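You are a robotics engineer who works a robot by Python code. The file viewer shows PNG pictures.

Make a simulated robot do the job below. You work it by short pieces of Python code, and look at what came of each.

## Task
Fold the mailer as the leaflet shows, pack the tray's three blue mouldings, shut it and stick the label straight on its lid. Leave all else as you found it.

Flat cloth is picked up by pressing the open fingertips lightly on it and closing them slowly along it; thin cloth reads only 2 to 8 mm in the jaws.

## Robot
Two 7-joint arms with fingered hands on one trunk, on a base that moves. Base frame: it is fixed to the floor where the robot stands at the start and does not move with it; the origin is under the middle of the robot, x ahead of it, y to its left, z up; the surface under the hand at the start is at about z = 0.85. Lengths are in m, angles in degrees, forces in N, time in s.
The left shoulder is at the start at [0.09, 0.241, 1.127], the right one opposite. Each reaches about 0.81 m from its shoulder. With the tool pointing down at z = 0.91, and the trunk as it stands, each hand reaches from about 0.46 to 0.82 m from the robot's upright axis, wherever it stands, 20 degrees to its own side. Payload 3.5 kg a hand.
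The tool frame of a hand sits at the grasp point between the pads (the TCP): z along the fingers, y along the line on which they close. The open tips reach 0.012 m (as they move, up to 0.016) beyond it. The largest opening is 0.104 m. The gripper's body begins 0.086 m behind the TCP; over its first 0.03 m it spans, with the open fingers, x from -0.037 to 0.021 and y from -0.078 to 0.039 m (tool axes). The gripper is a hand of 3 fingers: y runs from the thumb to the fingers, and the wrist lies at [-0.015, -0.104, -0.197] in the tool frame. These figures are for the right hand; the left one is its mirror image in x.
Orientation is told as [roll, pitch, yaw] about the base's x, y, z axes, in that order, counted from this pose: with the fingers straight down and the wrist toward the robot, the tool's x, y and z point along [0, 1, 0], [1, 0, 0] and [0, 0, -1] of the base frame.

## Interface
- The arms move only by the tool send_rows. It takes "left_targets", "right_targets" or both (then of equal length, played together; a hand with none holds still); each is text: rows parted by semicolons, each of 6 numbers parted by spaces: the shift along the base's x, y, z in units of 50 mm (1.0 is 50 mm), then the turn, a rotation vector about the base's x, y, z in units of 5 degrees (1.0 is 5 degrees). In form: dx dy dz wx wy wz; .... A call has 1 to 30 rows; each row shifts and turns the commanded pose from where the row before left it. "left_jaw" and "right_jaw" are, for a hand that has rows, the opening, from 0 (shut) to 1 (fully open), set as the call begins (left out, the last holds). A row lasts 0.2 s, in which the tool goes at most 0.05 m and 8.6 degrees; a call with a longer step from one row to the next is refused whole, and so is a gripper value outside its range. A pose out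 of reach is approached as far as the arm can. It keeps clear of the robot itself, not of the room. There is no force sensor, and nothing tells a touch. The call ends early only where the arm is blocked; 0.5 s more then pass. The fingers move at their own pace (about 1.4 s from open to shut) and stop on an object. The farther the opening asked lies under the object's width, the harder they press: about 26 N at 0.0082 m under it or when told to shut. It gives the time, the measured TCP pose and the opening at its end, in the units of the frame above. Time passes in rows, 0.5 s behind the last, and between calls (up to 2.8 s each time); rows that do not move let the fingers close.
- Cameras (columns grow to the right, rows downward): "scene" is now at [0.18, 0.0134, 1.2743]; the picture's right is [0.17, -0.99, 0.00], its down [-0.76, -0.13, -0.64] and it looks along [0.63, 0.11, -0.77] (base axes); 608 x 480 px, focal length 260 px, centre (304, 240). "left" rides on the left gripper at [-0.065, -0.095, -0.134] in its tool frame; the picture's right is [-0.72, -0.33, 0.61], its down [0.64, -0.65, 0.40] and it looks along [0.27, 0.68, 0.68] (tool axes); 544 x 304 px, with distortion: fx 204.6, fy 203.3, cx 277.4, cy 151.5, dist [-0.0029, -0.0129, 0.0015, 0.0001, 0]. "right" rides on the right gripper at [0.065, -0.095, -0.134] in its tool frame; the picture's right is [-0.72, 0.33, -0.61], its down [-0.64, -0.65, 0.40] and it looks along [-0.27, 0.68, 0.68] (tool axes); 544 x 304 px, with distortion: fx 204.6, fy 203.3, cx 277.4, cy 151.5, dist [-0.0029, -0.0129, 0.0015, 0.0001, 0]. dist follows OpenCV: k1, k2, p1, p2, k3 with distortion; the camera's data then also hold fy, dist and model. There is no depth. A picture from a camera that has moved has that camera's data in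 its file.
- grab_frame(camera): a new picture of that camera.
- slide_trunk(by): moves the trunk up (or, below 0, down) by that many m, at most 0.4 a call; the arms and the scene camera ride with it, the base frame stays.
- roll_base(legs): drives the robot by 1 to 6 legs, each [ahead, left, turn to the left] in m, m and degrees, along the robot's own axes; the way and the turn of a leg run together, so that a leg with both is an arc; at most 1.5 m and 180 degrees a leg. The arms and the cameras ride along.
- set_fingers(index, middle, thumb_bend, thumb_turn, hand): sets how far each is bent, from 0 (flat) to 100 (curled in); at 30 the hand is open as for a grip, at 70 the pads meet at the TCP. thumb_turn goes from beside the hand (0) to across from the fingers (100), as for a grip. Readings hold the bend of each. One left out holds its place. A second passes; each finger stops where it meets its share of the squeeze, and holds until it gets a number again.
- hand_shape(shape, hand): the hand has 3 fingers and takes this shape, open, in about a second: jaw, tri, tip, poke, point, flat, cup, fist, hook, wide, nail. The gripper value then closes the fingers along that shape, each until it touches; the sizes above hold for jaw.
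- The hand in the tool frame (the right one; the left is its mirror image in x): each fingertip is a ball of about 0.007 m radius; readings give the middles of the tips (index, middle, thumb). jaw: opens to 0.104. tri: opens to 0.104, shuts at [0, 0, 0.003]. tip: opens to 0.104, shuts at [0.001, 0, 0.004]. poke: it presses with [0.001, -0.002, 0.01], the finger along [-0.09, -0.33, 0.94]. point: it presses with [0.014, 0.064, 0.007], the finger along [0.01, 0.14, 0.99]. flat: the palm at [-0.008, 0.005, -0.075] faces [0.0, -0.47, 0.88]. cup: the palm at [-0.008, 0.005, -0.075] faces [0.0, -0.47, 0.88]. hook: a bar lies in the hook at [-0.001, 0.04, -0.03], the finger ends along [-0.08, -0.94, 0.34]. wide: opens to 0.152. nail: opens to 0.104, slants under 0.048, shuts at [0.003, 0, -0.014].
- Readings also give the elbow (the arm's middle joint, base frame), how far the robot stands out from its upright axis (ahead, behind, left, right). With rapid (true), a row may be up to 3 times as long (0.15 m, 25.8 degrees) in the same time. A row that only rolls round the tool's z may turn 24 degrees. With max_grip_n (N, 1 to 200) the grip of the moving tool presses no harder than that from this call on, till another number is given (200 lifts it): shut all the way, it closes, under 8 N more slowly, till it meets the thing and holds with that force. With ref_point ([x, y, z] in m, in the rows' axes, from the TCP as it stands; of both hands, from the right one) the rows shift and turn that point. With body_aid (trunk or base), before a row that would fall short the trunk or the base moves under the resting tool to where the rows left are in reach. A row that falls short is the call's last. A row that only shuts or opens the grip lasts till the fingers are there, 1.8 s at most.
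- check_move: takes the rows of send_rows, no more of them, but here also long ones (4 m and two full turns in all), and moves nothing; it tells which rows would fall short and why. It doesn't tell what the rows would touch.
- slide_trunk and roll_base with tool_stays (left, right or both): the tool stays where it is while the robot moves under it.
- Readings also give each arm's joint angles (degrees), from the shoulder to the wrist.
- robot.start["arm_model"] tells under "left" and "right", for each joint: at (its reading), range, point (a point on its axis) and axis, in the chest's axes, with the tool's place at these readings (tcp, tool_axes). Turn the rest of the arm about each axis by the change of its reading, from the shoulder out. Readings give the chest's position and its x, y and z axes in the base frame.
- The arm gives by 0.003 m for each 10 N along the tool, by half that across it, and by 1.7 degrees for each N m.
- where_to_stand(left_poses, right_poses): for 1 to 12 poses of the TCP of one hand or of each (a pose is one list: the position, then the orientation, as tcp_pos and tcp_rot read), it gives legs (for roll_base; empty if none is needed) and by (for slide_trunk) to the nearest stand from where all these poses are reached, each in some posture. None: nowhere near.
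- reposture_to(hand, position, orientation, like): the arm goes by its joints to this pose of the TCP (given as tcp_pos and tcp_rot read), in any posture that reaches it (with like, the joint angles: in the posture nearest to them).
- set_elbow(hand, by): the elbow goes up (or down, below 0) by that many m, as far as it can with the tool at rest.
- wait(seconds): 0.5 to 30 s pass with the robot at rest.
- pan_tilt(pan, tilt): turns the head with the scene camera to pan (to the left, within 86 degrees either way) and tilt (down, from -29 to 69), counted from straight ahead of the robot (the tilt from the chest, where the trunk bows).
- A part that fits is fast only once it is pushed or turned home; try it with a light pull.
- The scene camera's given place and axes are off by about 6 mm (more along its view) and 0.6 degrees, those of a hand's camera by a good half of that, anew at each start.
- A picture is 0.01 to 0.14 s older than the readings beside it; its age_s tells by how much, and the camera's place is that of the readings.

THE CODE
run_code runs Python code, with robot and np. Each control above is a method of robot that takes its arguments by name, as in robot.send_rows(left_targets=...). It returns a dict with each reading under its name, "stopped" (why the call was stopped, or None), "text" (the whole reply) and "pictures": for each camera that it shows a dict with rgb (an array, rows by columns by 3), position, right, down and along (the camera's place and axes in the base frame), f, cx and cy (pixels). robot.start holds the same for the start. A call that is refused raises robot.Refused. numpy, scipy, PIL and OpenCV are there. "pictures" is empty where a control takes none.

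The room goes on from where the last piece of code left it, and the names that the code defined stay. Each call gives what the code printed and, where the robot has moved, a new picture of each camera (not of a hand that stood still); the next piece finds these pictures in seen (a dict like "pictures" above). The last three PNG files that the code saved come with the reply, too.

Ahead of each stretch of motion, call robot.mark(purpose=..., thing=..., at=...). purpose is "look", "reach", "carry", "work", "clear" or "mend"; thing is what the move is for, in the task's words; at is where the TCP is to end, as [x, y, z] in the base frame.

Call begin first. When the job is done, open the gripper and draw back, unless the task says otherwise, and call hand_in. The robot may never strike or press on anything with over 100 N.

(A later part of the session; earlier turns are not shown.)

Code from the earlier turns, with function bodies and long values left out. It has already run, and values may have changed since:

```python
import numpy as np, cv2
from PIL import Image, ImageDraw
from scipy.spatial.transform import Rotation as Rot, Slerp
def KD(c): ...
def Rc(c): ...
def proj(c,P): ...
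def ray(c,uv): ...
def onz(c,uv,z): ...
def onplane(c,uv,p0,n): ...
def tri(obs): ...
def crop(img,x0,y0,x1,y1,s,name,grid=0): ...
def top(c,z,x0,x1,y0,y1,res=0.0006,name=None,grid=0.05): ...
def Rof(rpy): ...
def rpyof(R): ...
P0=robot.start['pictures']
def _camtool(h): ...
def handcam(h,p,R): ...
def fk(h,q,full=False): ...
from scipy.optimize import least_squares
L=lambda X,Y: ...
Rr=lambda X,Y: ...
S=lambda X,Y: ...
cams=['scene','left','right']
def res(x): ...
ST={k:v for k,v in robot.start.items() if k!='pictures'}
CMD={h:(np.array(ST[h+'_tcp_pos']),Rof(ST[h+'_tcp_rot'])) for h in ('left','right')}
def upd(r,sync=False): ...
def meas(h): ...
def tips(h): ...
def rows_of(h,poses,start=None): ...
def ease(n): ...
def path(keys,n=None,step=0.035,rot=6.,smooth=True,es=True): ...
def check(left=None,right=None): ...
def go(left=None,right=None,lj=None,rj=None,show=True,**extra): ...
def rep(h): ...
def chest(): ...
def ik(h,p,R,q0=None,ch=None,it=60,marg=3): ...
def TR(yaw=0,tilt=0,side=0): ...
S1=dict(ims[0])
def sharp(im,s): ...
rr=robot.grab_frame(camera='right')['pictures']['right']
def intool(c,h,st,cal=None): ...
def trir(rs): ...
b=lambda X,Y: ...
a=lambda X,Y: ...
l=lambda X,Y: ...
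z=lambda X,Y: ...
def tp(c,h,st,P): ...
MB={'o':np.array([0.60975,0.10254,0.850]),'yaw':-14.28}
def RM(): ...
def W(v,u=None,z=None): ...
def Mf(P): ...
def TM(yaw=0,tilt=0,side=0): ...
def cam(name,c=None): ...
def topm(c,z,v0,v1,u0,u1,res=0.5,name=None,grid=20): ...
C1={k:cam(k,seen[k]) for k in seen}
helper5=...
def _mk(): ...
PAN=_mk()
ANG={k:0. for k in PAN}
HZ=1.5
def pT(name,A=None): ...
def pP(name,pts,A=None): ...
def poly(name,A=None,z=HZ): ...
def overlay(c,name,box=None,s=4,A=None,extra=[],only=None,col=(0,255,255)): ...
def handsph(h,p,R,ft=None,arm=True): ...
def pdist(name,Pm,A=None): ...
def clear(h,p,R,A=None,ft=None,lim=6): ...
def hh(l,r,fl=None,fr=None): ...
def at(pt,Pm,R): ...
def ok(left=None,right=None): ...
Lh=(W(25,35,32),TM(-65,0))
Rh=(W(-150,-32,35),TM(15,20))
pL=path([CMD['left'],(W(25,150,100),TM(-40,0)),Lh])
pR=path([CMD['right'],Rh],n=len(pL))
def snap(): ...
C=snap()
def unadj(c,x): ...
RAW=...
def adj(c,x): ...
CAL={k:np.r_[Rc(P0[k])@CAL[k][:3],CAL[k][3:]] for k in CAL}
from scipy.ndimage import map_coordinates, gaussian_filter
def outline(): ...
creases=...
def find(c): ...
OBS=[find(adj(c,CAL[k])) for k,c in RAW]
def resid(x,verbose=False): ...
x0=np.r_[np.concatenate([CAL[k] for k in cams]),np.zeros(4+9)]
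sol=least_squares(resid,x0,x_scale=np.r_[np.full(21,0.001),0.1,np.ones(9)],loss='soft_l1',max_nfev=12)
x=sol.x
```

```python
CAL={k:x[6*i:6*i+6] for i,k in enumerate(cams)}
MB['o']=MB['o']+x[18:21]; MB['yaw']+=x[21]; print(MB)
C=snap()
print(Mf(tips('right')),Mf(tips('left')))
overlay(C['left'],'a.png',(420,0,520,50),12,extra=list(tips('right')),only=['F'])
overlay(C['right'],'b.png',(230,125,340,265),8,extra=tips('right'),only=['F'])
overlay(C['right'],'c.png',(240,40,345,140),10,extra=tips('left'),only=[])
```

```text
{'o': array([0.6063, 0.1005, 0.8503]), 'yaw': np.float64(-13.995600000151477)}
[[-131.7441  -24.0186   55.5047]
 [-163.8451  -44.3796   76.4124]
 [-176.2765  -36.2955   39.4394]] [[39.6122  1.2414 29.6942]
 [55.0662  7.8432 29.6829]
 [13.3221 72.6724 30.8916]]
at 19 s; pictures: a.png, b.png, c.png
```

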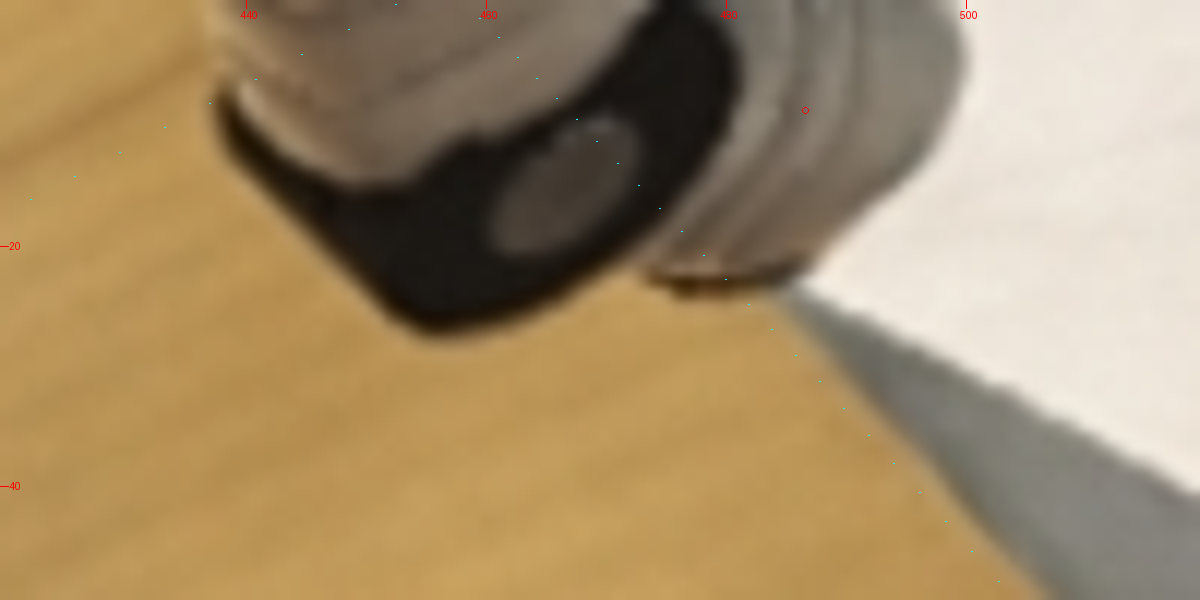

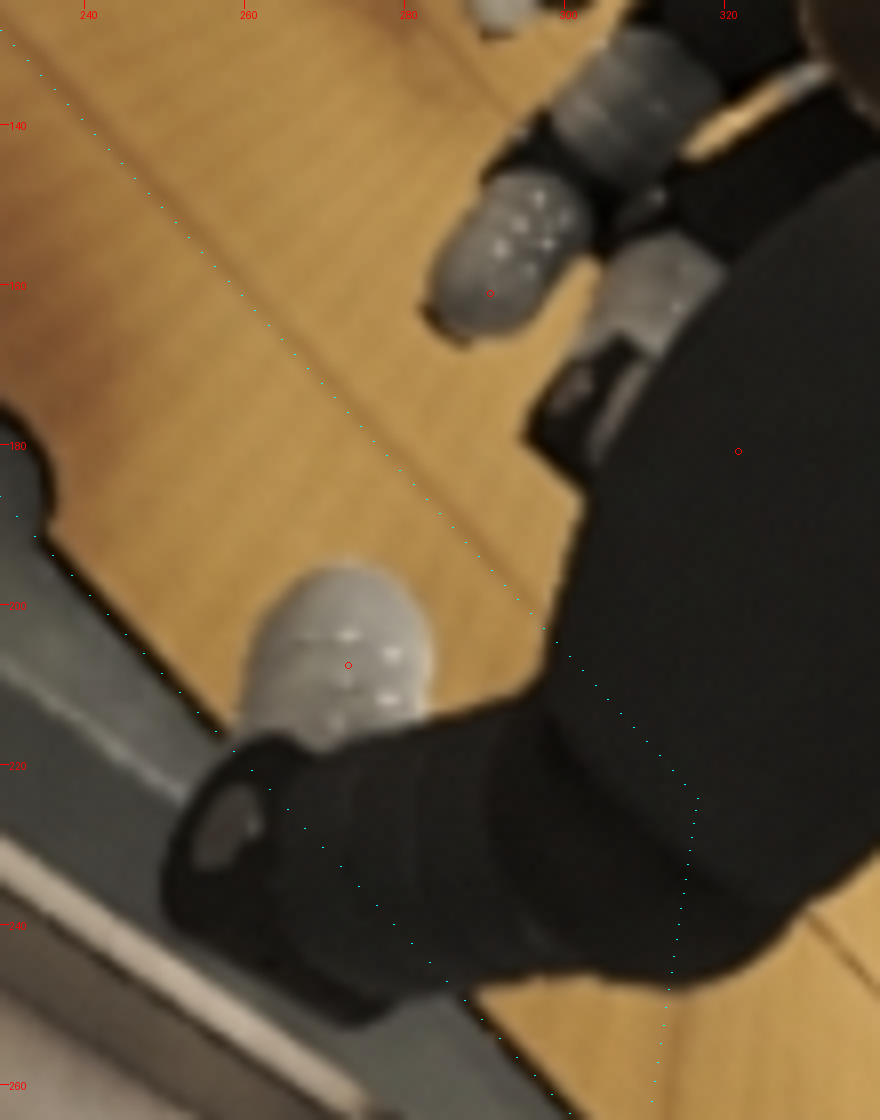

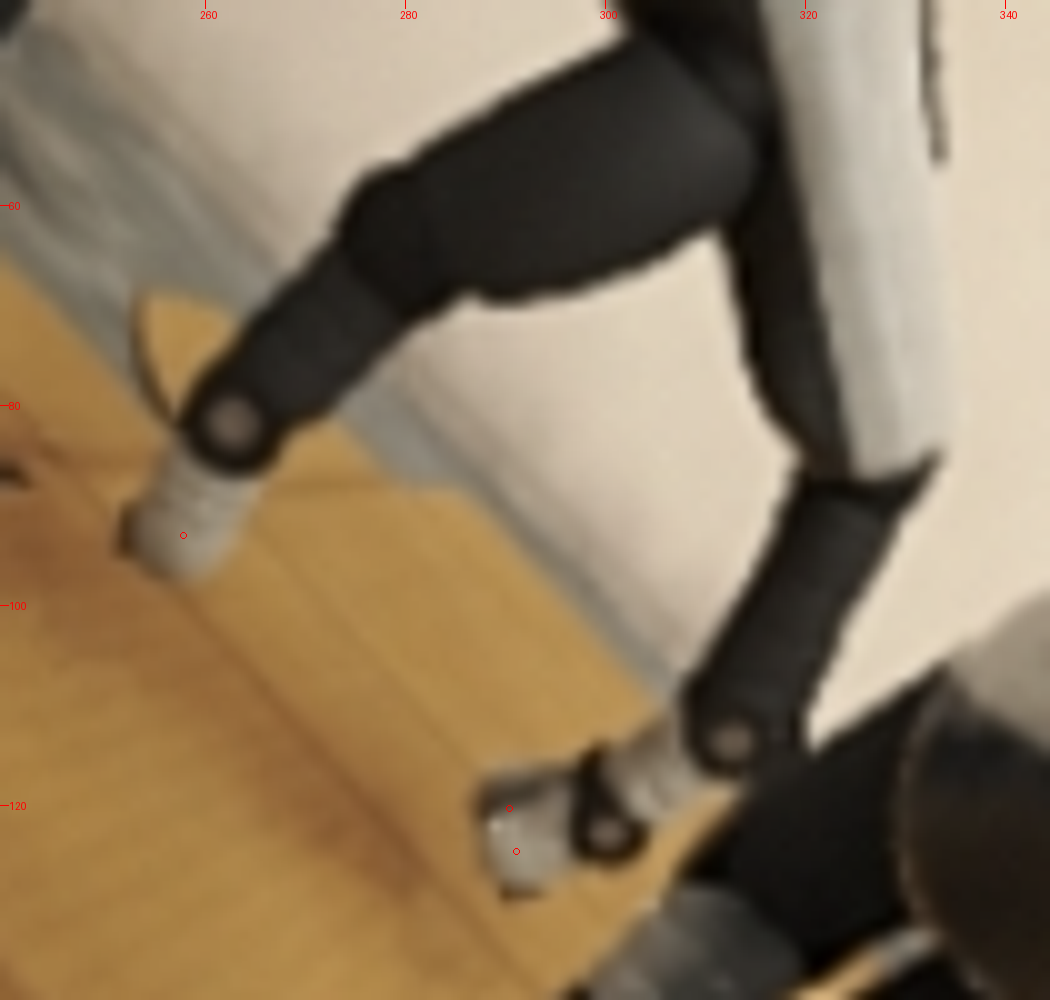

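```python
def tool(h,P): p,R=meas(h); return np.round(R.T@(np.array(P)-p)*1000,1)
print(proj(C['left'],tips('right')))
A_=lambda X,Y:(C['left'],(420+X/12-.5,Y/12-.5)); B_=lambda X,Y:(C['right'],(230+X/8-.5,125+Y/8-.5)); C_=lambda X,Y:(C['right'],(240+X/10-.5,40+Y/10-.5))
def inplane(h,ob,x):
    p,R=meas(h); return tool(h,onplane(ob[0],ob[1],p+R[:,0]*x/1000,R[:,0]))
print('right thumb IP cap',inplane('right',B_(228,825),12))
print('right index DIP cap (left cam)',inplane('right',A_(565,185),12),'nail',inplane('right',A_(650,280),3),inplane('right',A_(730,292),3),inplane('right',A_(805,268),3))
print('right index nail (right cam)',inplane('right',B_(424,312),6),inplane('right',B_(445,335),3),inplane('right',B_(468,346),0))
for n,ob,xx in [('thumb cap',C_(232,418),-10),('thumb nail a',C_(130,510),0),('thumb nail b',C_(122,552),0),('thumb end',C_(178,580),0),('thumb pad',C_(230,560),0),('thumb MCP',C_(395,235),-3),('thumb base',C_(700,130),-5),('PIP',C_(733,742),-17),('DIP',C_(607,832),-15),('idx nail a',C_(500,896),-6),('idx nail b',C_(535,895),-6),('MCP',C_(870,470),-15)]:
    print(n,inplane('left',ob,xx))
print(ST['left_fingertips'],ST['right_fingertips'])
```

```text
[[486.6655   8.7165]
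 [535.1604 -77.5739]
 [554.374  -14.1896]]
right thumb IP cap [ 12.  -48.4 -25.4]
right index DIP cap (left cam) [ 12.   45.8 -22.2] nail [ 3.  29.7 -8.9] [ 3.  24.7 -6.6] [ 3.  20.8 -6.4]
right index nail (right cam) [ 6.  21.2 -8.2] [ 3.  19.7 -9.2] [-0.  20.4 -9.6]
thumb cap [-10.  -47.3 -18.6]
thumb nail a [ -0.  -47.5   5.3]
thumb nail b [ -0.  -44.1  11.4]
thumb end [ -0.  -34.7   8.8]
thumb pad [  0.  -30.9   0.7]
thumb MCP [ -3.  -46.5 -52.4]
thumb base [ -5.  -25.9 -91.7]
PIP [-17.   43.  -36.7]
DIP [-15.   41.2 -11.6]
idx nail a [-6.  41.2 11.9]
idx nail b [-6.  45.5  7.6]
MCP [-15.   25.  -78.8]
[[-0.0058, 0.0371, 0.004], [0.011, 0.0375, 0.0041], [-0.0001, -0.0388, 0.0027]] [[0.0026, 0.0238, -0.0147], [-0.009, -0.0031, -0.0467], [0.0021, -0.0251, -0.0154]]
at 19 s; pictures: none, as the robot has not moved
```

```python
CMD['left']=meas('left'); CMD['right']=meas('right')
TN=np.array(ST['right_fingertips'][2])
Lh=(W(25,35,12.5),TM(-65,0)); Rh=at(TN,(-159,-24,11),TM(8,8))
pL=path([CMD['left'],Lh],n=6); pR=path([CMD['right'],Rh],n=6)
if ok(pL,pR):
    robot.mark(purpose='reach',thing='mailer front wall',at=Rh[0].tolist())
    go(pL,pR,lj=0.85)
    print(ST['left_fingertips'],ST['right_fingertips']); print(Mf(tips('left')),Mf(tips('right')))
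    C=snap(); overlay(C['right'],'a.png',(190,130,340,280),6,extra=tips('right'),only=['F'])
    overlay(C['left'],'b.png',(400,0,544,100),8,extra=list(tips('right')),only=['F'])
```

```text
left t 20.7 pos [0.6383 0.1278 0.8646] rpy [0.1, -0.4, -78.7] err mm [-0.8 -0.7  1.8] deg [-0.4 -0.2  0.3] gap 0.0893 bend [36.0, 37.0, 35.0, 98.0] q [55.5, 8.5, -39.2, 62.6, 55.5, -68.7, -36.6]
right t 20.7 pos [0.4748 0.1117 0.8503] rpy [-0.1, -8.2, -6.1] err mm [1.9 0.9 0.7] deg [-0.1 -0.2 -0.1] gap 0.0351 bend [69.0, 93.0, 48.0, 100.0] q [39.1, 19.6, -69.4, 115.2, -2.8, -86.6, 64.1]
[[-0.0061, 0.0511, 0.004], [0.0106, 0.0501, 0.0038], [-0.0001, -0.0512, 0.0026]] [[0.0026, 0.0238, -0.0147], [-0.009, -0.0031, -0.0467], [0.0021, -0.0251, -0.0154]]
[[ 40.7514 -14.6455  10.606 ]
 [ 55.4218  -6.6044  10.8281]
 [  2.4591  80.4149  11.3022]] [[-109.4418  -15.4328   17.8995]
 [-138.7523  -31.1523   45.7557]
 [-157.4135  -22.5893   11.6187]]
at 21 s; pictures: scene, right, left, a.png, b.png
```

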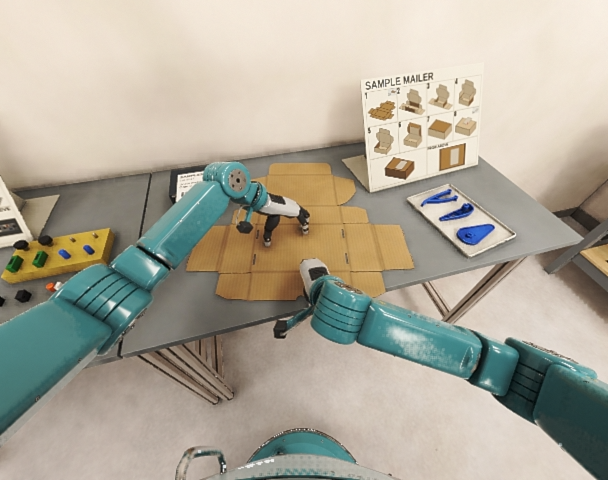

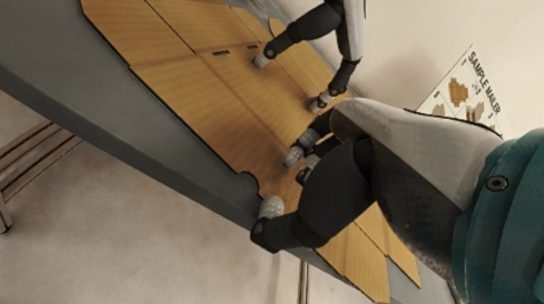

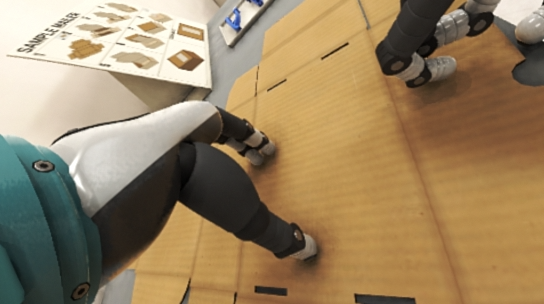

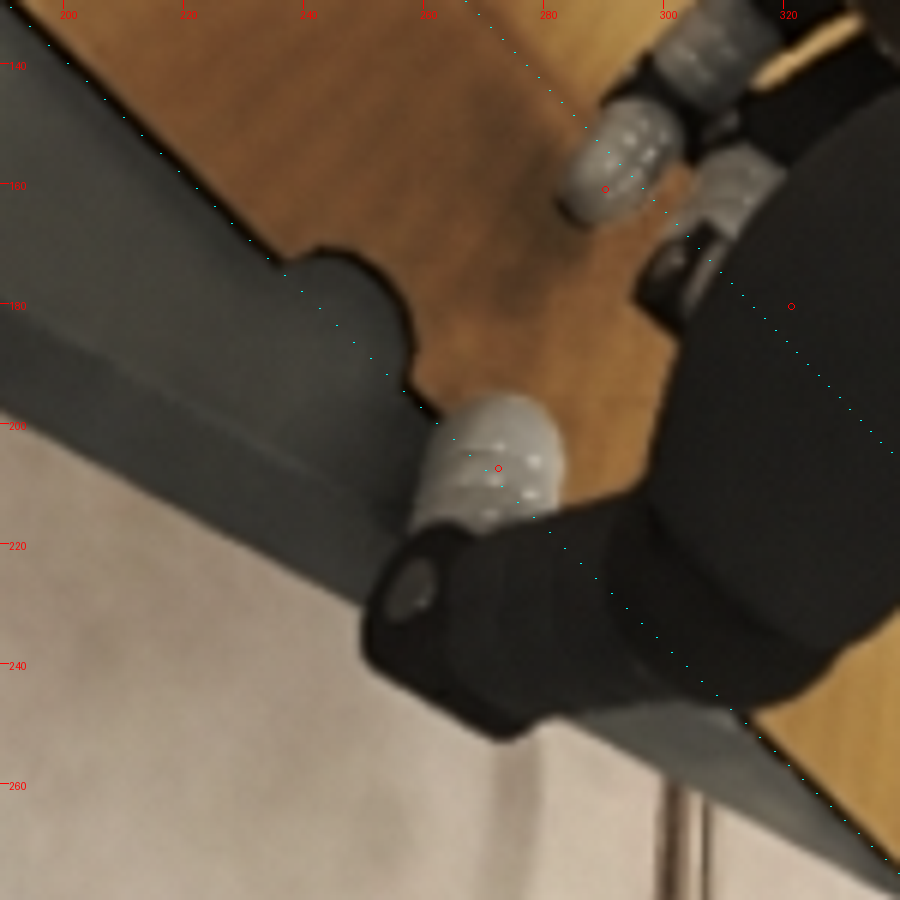

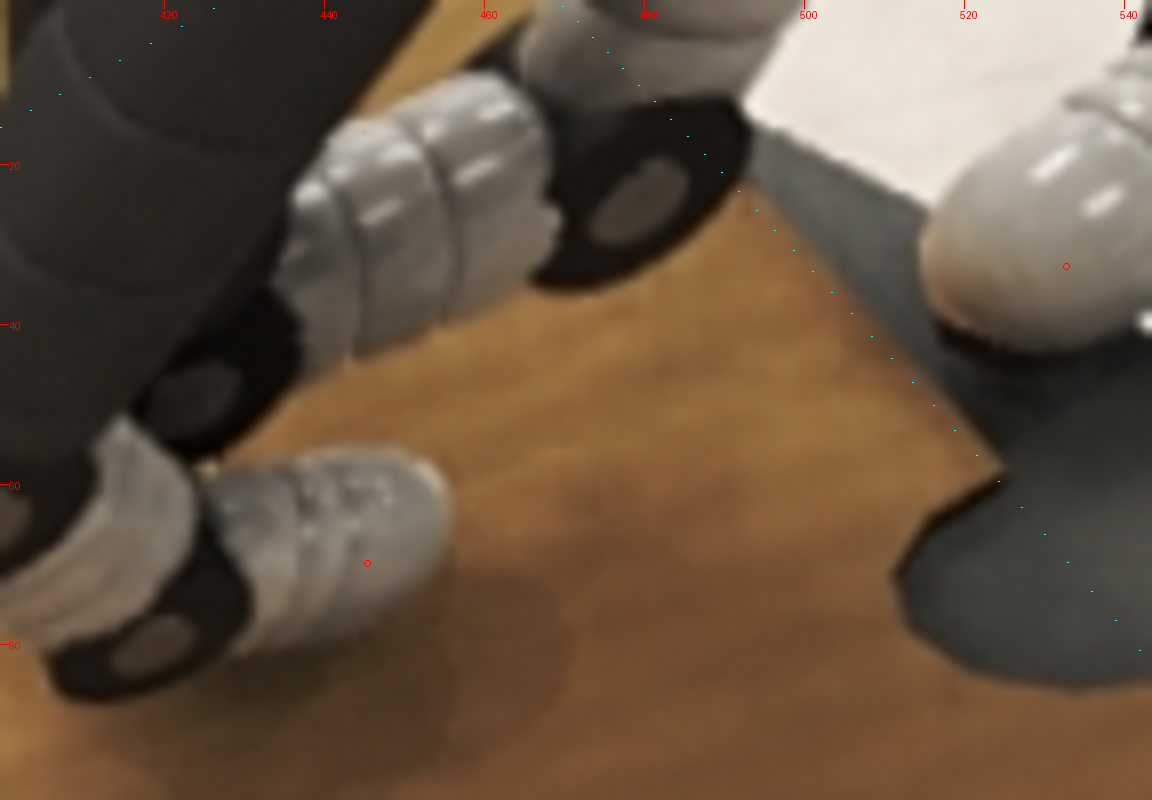

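```python
def shift(h,dv=0,du=0,dz=0,n=2,base=None):
    p,R=base or CMD[h]; return path([(p,R),(p+RM()@np.array([dv,du,dz])/1000,R)],n=n)
def mt(h): print(h,'tips',np.round(Mf(tips(h)),1).tolist(),ST[h+'_fingertips'])
robot.mark(purpose='work',thing='mailer front wall',at=(CMD['right'][0]+RM()@[0.012,0,-0.005]).tolist())
go(shift('left',dz=-0.8),shift('right',dv=-1,dz=-5)); mt('right'); mt('left')
C=snap(); overlay(C['left'],'a.png',(420,0,544,100),8,extra=list(tips('right')),only=['F'])
go(right=shift('right',dv=10,n=4)); mt('right'); mt('left')
C=snap(); overlay(C['left'],'b.png',(420,0,544,100),8,extra=list(tips('right')),only=['F'])
overlay(C['right'],'c.png',(60,0,340,280),3.5,extra=tips('right'))
```

```text
left t 21.7 pos [0.6387 0.1278 0.8647] rpy [0.1, -0.5, -78.7] err mm [-0.4 -0.7  2.7] deg [-0.5 -0.2  0.3] gap 0.0898 bend [36.0, 37.0, 35.0, 98.0] q [55.5, 8.4, -39.1, 62.4, 55.6, -68.5, -36.7]
right t 21.7 pos [0.4723 0.1108 0.8464] rpy [0.3, -7.9, -6.0] err mm [ 0.4 -0.2  1.8] deg [0.3 0.1 0. ] gap 0.035 bend [69.0, 93.0, 48.0, 100.0] q [38.6, 19.8, -69.6, 114.9, -3.0, -86.1, 64.3]
right tips [[-111.6, -17.0, 13.9], [-140.7, -32.9, 41.8], [-159.5, -24.2, 7.9]] [[0.0026, 0.0238, -0.0147], [-0.009, -0.0031, -0.0467], [0.0021, -0.0251, -0.0154]]
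left tips [[41.1, -14.6, 10.8], [55.8, -6.5, 11.0], [2.8, 80.5, 11.3]] [[-0.0061, 0.0511, 0.004], [0.0106, 0.0501, 0.0038], [-0.0001, -0.0512, 0.0026]]
right t 23.0 pos [0.4813 0.1108 0.8479] rpy [0.1, -7.8, -6.1] err mm [-0.3  2.2  3.3] deg [ 0.1  0.2 -0.1] gap 0.0345 bend [69.0, 93.0, 47.0, 100.0] q [39.4, 19.1, -68.8, 113.1, -2.0, -85.4, 63.7]
right tips [[-102.8, -14.8, 15.4], [-131.9, -30.6, 43.4], [-150.7, -22.1, 8.5]] [[0.0026, 0.0238, -0.0147], [-0.009, -0.0031, -0.0467], [0.0019, -0.0251, -0.0145]]
left tips [[38.7, -10.2, 9.1], [55.1, -6.8, 10.6], [5.0, 75.0, 10.6]] [[-0.0057, 0.0462, 0.0054], [0.0106, 0.0501, 0.0038], [0.0002, -0.0453, 0.0037]]
at 23 s; pictures: scene, right, left, a.png, b.png, c.png
```

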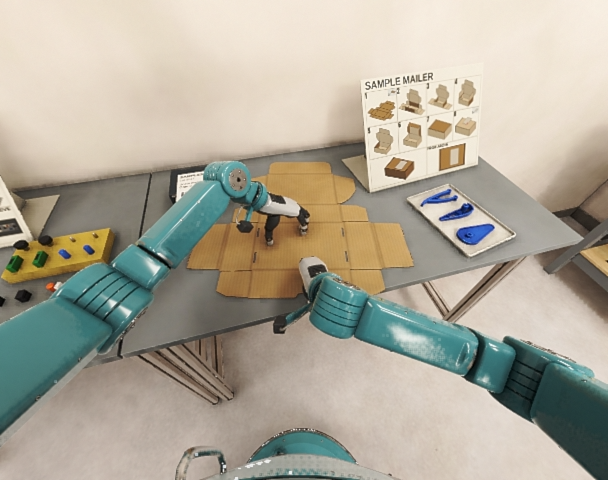

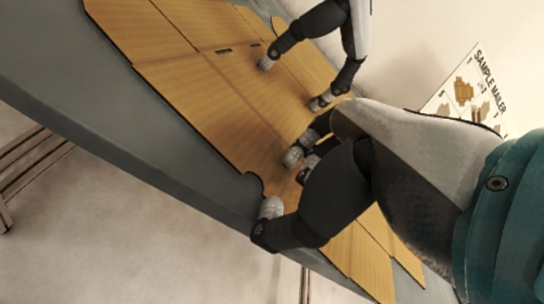

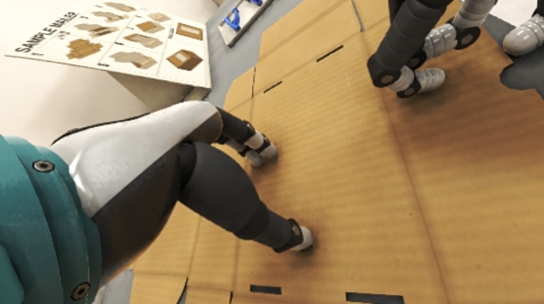

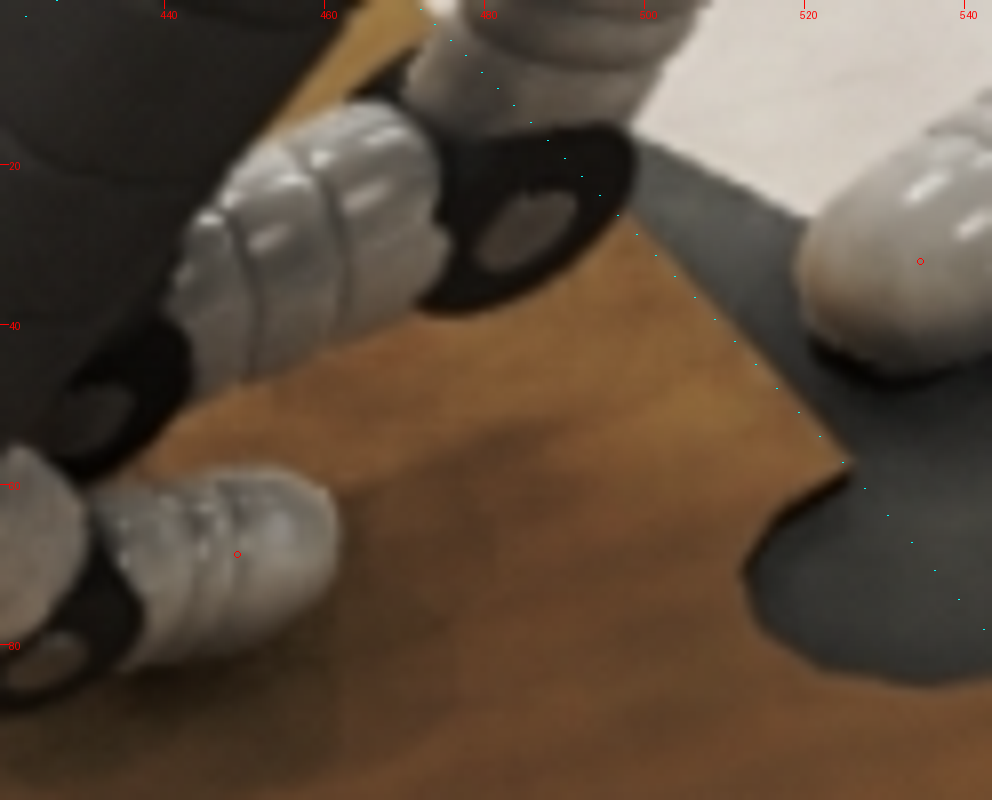

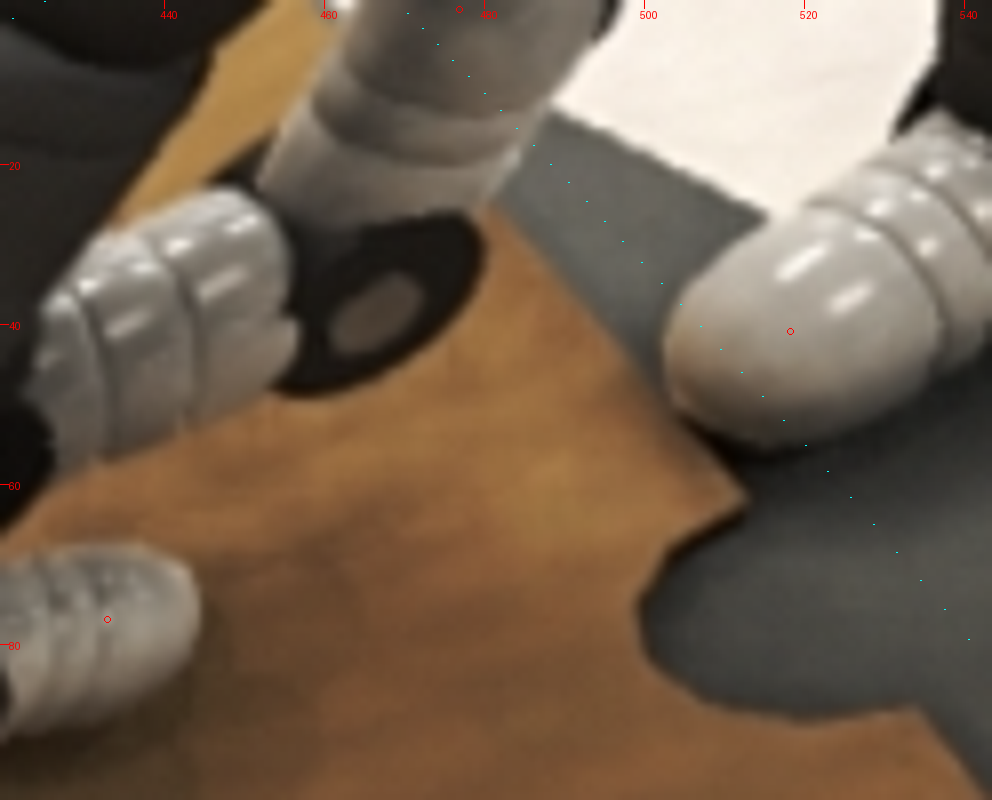

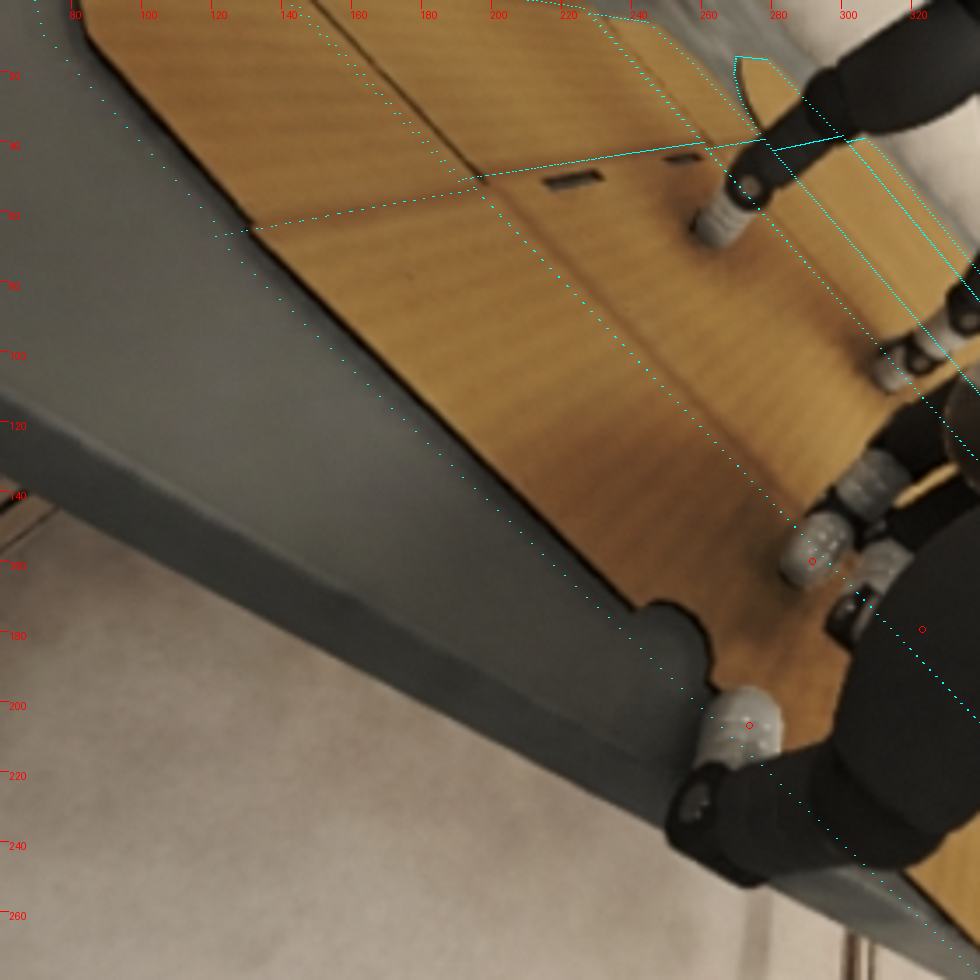

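```python
def fitflat(C,keys=None,apply=True,it=2):
    for _ in range(it):
        obs=[(c,find(c)) for c in C.values()]
        def rs(x):
            o=MB['o']+np.r_[x[:2],0]/1000; Rm=Rot.from_euler('z',MB['yaw']+x[2],degrees=True).as_matrix(); r=[]
            for cc,ob in obs:
                for key,uv in ob:
                    if isinstance(key,tuple): r+=list(proj(cc,o+Rm@np.array([key[0]*40.7,key[1]*112,3])/1000)-uv)
                    elif keys is None or key in keys:
                        a,b=[np.array(p,float) for p in creases[key]]
                        A_=o+Rm@np.r_[a,3]/1000-cc['position']; B_=o+Rm@np.r_[b,3]/1000-cc['position']
                        nn=np.cross(A_,B_); nn/=np.linalg.norm(nn); r.append(cc['f']*(nn@ray(cc,uv)))
            return np.array(r)
        s=least_squares(rs,np.zeros(3),loss='soft_l1',f_scale=0.5)
        print('shift (v,u) mm',np.round(np.r_[s.x[:2],0]@RM(),1)[:2],'yaw',round(s.x[2],2),'n',len(s.fun),'med',round(np.median(np.abs(s.fun)),2))
        if apply: MB['o']=MB['o']+np.r_[s.x[:2],0]/1000; MB['yaw']+=s.x[2]
MB['o']=W(5,0,0)
fitflat(C); print(MB); mt('right'); rep('left'); rep('right')
e=[Mf(onz(C['right'],uv,MB['o'][2])) for uv in [(60+10/3.5,325/3.5),(60+400/3.5,553/3.5),(60+640/3.5,690/3.5)]]; print(e,W(np.array(e)))
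overlay(C['right'],'c.png',(60,0,340,280),3.5,extra=tips('right'))
```

```text
shift (v,u) mm [ 1.  -1.1] yaw -0.06 n 49 med 0.27
shift (v,u) mm [ 0. -0.] yaw -0.01 n 48 med 0.27
{'o': array([0.6119, 0.098 , 0.8503]), 'yaw': np.float64(-14.063226299716861)}
right tips [[-108.8, -13.8, 15.4], [-137.8, -29.6, 43.4], [-156.6, -21.2, 8.5]] [[0.0026, 0.0238, -0.0147], [-0.009, -0.0031, -0.0467], [0.0019, -0.0251, -0.0145]]
left t 23.0 pos [0.638  0.1277 0.8647] rpy [-0.1, -0.1, -78.7] err mm [-1.1 -0.8  2.7] deg [-0.1  0.1  0.3] gap 0.0856 bend [39.0, 37.0, 37.0, 99.0] q [55.8, 8.3, -39.2, 62.1, 55.6, -68.9, -36.7]
right t 23.0 pos [0.4813 0.1108 0.8479] rpy [0.1, -7.8, -6.1] err mm [-0.3  2.2  3.3] deg [ 0.1  0.2 -0.1] gap 0.0345 bend [69.0, 93.0, 47.0, 100.0] q [39.4, 19.1, -68.8, 113.1, -2.0, -85.4, 63.7]
[array([-193.6797,  108.7583,    0.    ]), array([-176.7786,   49.3264,    0.    ]), array([-162.4433,   -0.3912,    0.    ])] [[0.4504 0.2506 0.8503]
 [0.4524 0.1888 0.8503]
 [0.4542 0.1371 0.8503]]
at 23 s; pictures: c.png
```

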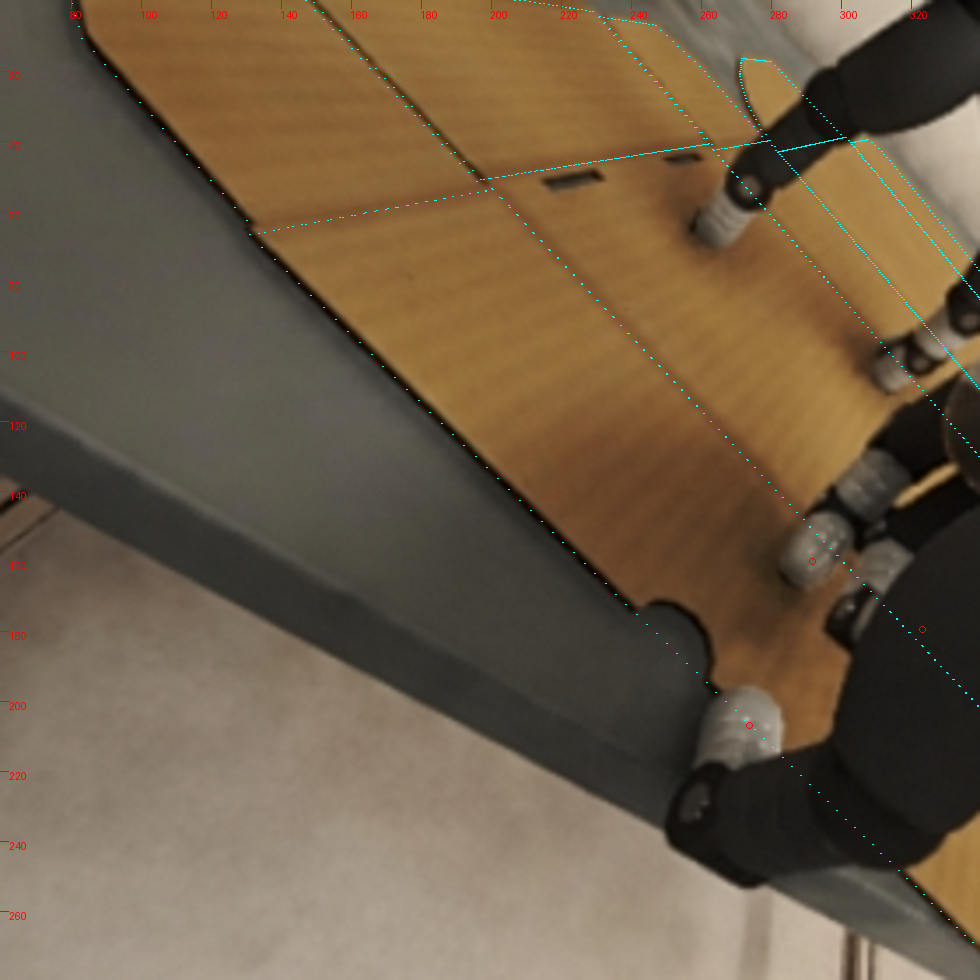

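```python
robot.mark(purpose='mend',thing='mailer base, firmer hold',at=CMD['left'][0].tolist())
b=CMD['left']
go(shift('left',dz=4,n=1)+shift('left',dz=4,n=2,base=(b[0]+[0,0,0.004],b[1]))[:0]+[(b[0]+[0,0,0.004],b[1])]*2+shift('left',dz=-7.5,n=3,base=(b[0]+[0,0,0.004],b[1])),lj=1.0); mt('left')
p0,R_=CMD['right']
def rel(dv,dz,du=0): return (p0+RM()@np.array([dv,du,dz])/1000,R_)
robot.mark(purpose='work',thing='mailer front wall',at=rel(4.5,16)[0].tolist())
go(right=[rel(2,2),rel(2.8,3.5),rel(3,6),rel(3.4,10),rel(4.5,16)]); mt('right'); mt('left')
C=snap(); overlay(C['left'],'b.png',(420,0,544,100),8,extra=list(tips('right')),only=['F'])
overlay(C['right'],'c.png',(60,0,340,280),3.5,extra=tips('right'))
```

```text
left t 24.5 pos [0.6395 0.1285 0.8633] rpy [-0.1, -0.7, -78.9] err mm [0.4 0.  4.8] deg [-0.7 -0.   0.1] gap 0.0974 bend [30.0, 30.0, 34.0, 97.0] q [55.4, 8.3, -39.0, 62.1, 55.8, -68.3, -37.3]
left tips [[38.6, -18.5, 10.6], [53.7, -13.0, 10.8], [-6.3, 90.2, 10.2]] [[-0.0059, 0.0578, 0.0031], [0.0101, 0.0592, 0.0029], [-0.0003, -0.0597, 0.002]]
right t 26.7 pos [0.4849 0.1077 0.862 ] rpy [0.1, -8.0, -6.2] err mm [-1.1  0.2  1.4] deg [ 0.1 -0.  -0.2] gap 0.0346 bend [69.0, 93.0, 48.0, 100.0] q [40.6, 19.0, -67.5, 114.3, -0.4, -87.0, 62.4]
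right tips [[-104.6, -15.9, 29.5], [-133.8, -31.7, 57.5], [-152.6, -23.8, 23.3]] [[0.0026, 0.0238, -0.0147], [-0.009, -0.0031, -0.0467], [0.0014, -0.0253, -0.0153]]
left tips [[38.4, -18.8, 11.3], [55.2, -12.9, 10.2], [-6.3, 90.1, 10.9]] [[-0.0059, 0.0578, 0.0031], [0.0118, 0.0595, 0.0042], [-0.0004, -0.0598, 0.0012]]
at 27 s; pictures: scene, right, left, b.png, c.png
```

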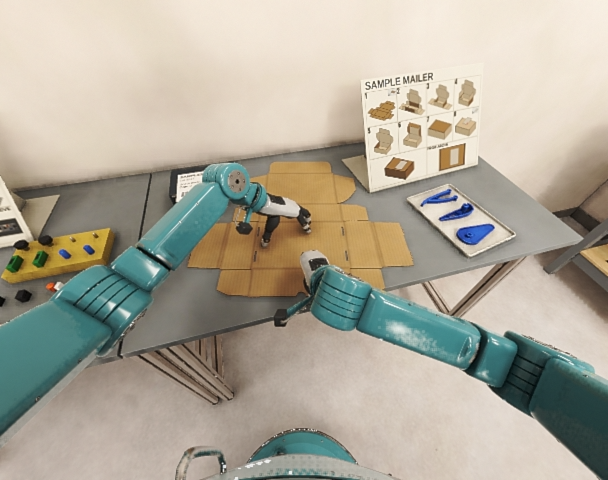

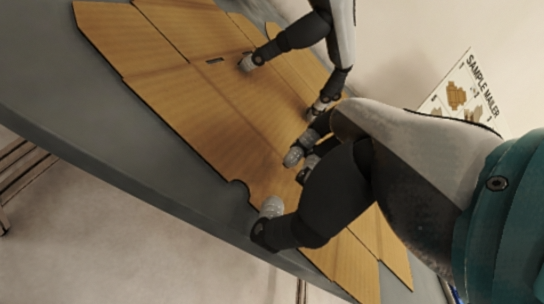

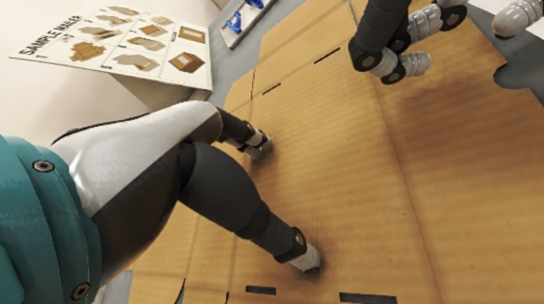

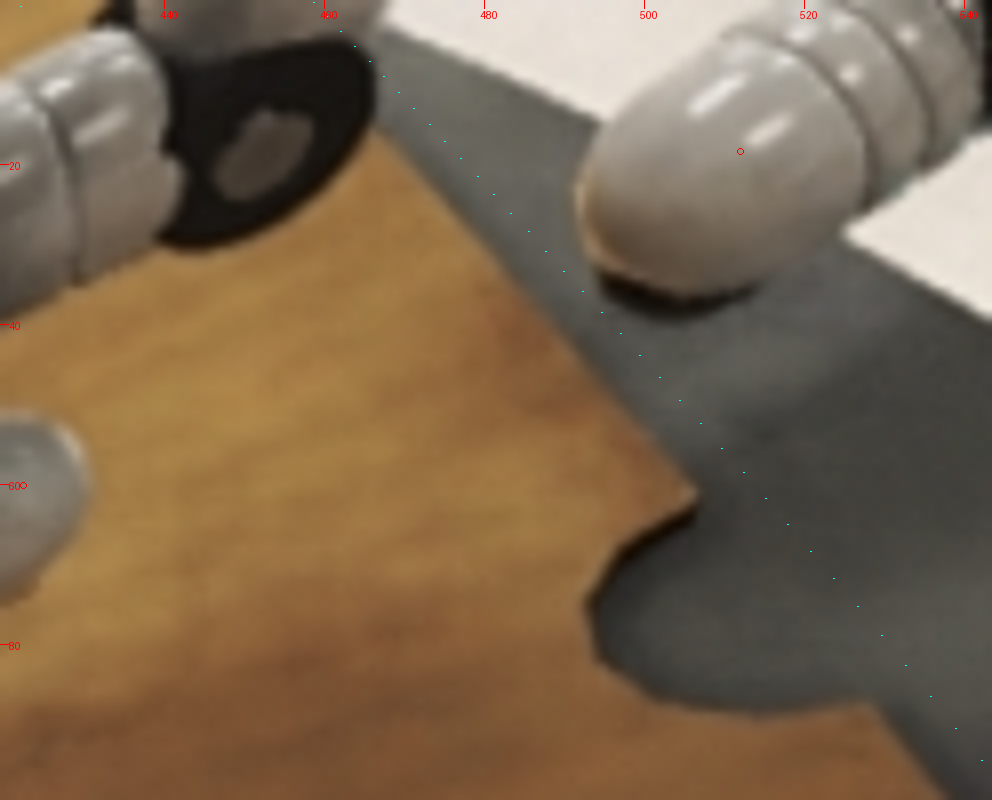

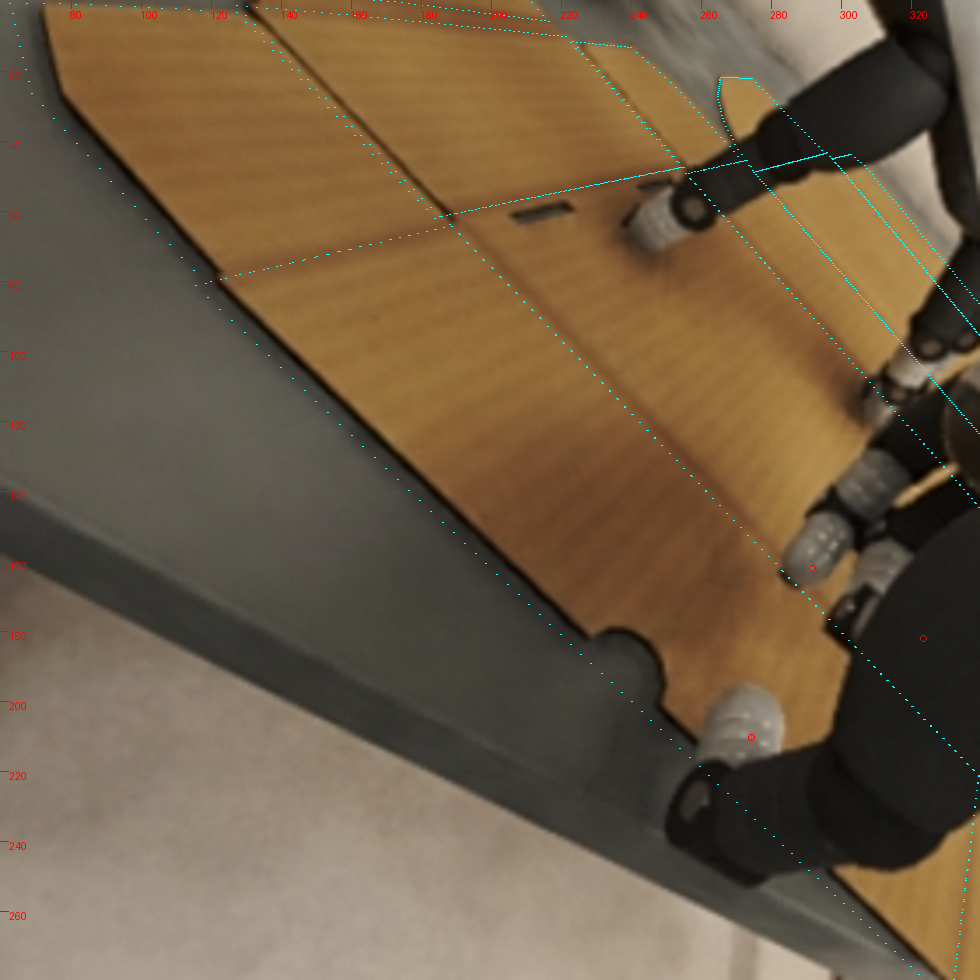

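```python
MB['o']=W(2,0,0)
fitflat(C,keys=[0,1,2,3,7,12,8,13]); print(MB); mt('right'); rep('left')
overlay(C['right'],'c.png',(60,0,340,280),3.5,extra=tips('right'))
overlay(C['left'],'b.png',(240,0,544,304),3.2,extra=tips('left'))
overlay(C['scene'],'a.png',(170,150,430,310),4.5)
```

```text
shift (v,u) mm [ 1.8 -0.2] yaw -0.05 n 38 med 0.33
shift (v,u) mm [-0. -0.] yaw -0.01 n 38 med 0.32
{'o': array([0.6155, 0.0969, 0.8503]), 'yaw': np.float64(-14.114721609026121)}
right tips [[-108.4, -15.8, 29.5], [-137.6, -31.7, 57.5], [-156.4, -23.7, 23.3]] [[0.0026, 0.0238, -0.0147], [-0.009, -0.0031, -0.0467], [0.0014, -0.0253, -0.0153]]
left t 26.7 pos [0.6394 0.1283 0.8636] rpy [0.0, -1.1, -79.1] err mm [ 0.3 -0.2  5.1] deg [-1.1 -0.2 -0.1] gap 0.1038 bend [30.0, 30.0, 30.0, 97.0] q [55.2, 8.5, -38.9, 62.4, 56.0, -68.1, -37.5]
at 27 s; pictures: c.png, b.png, a.png
```

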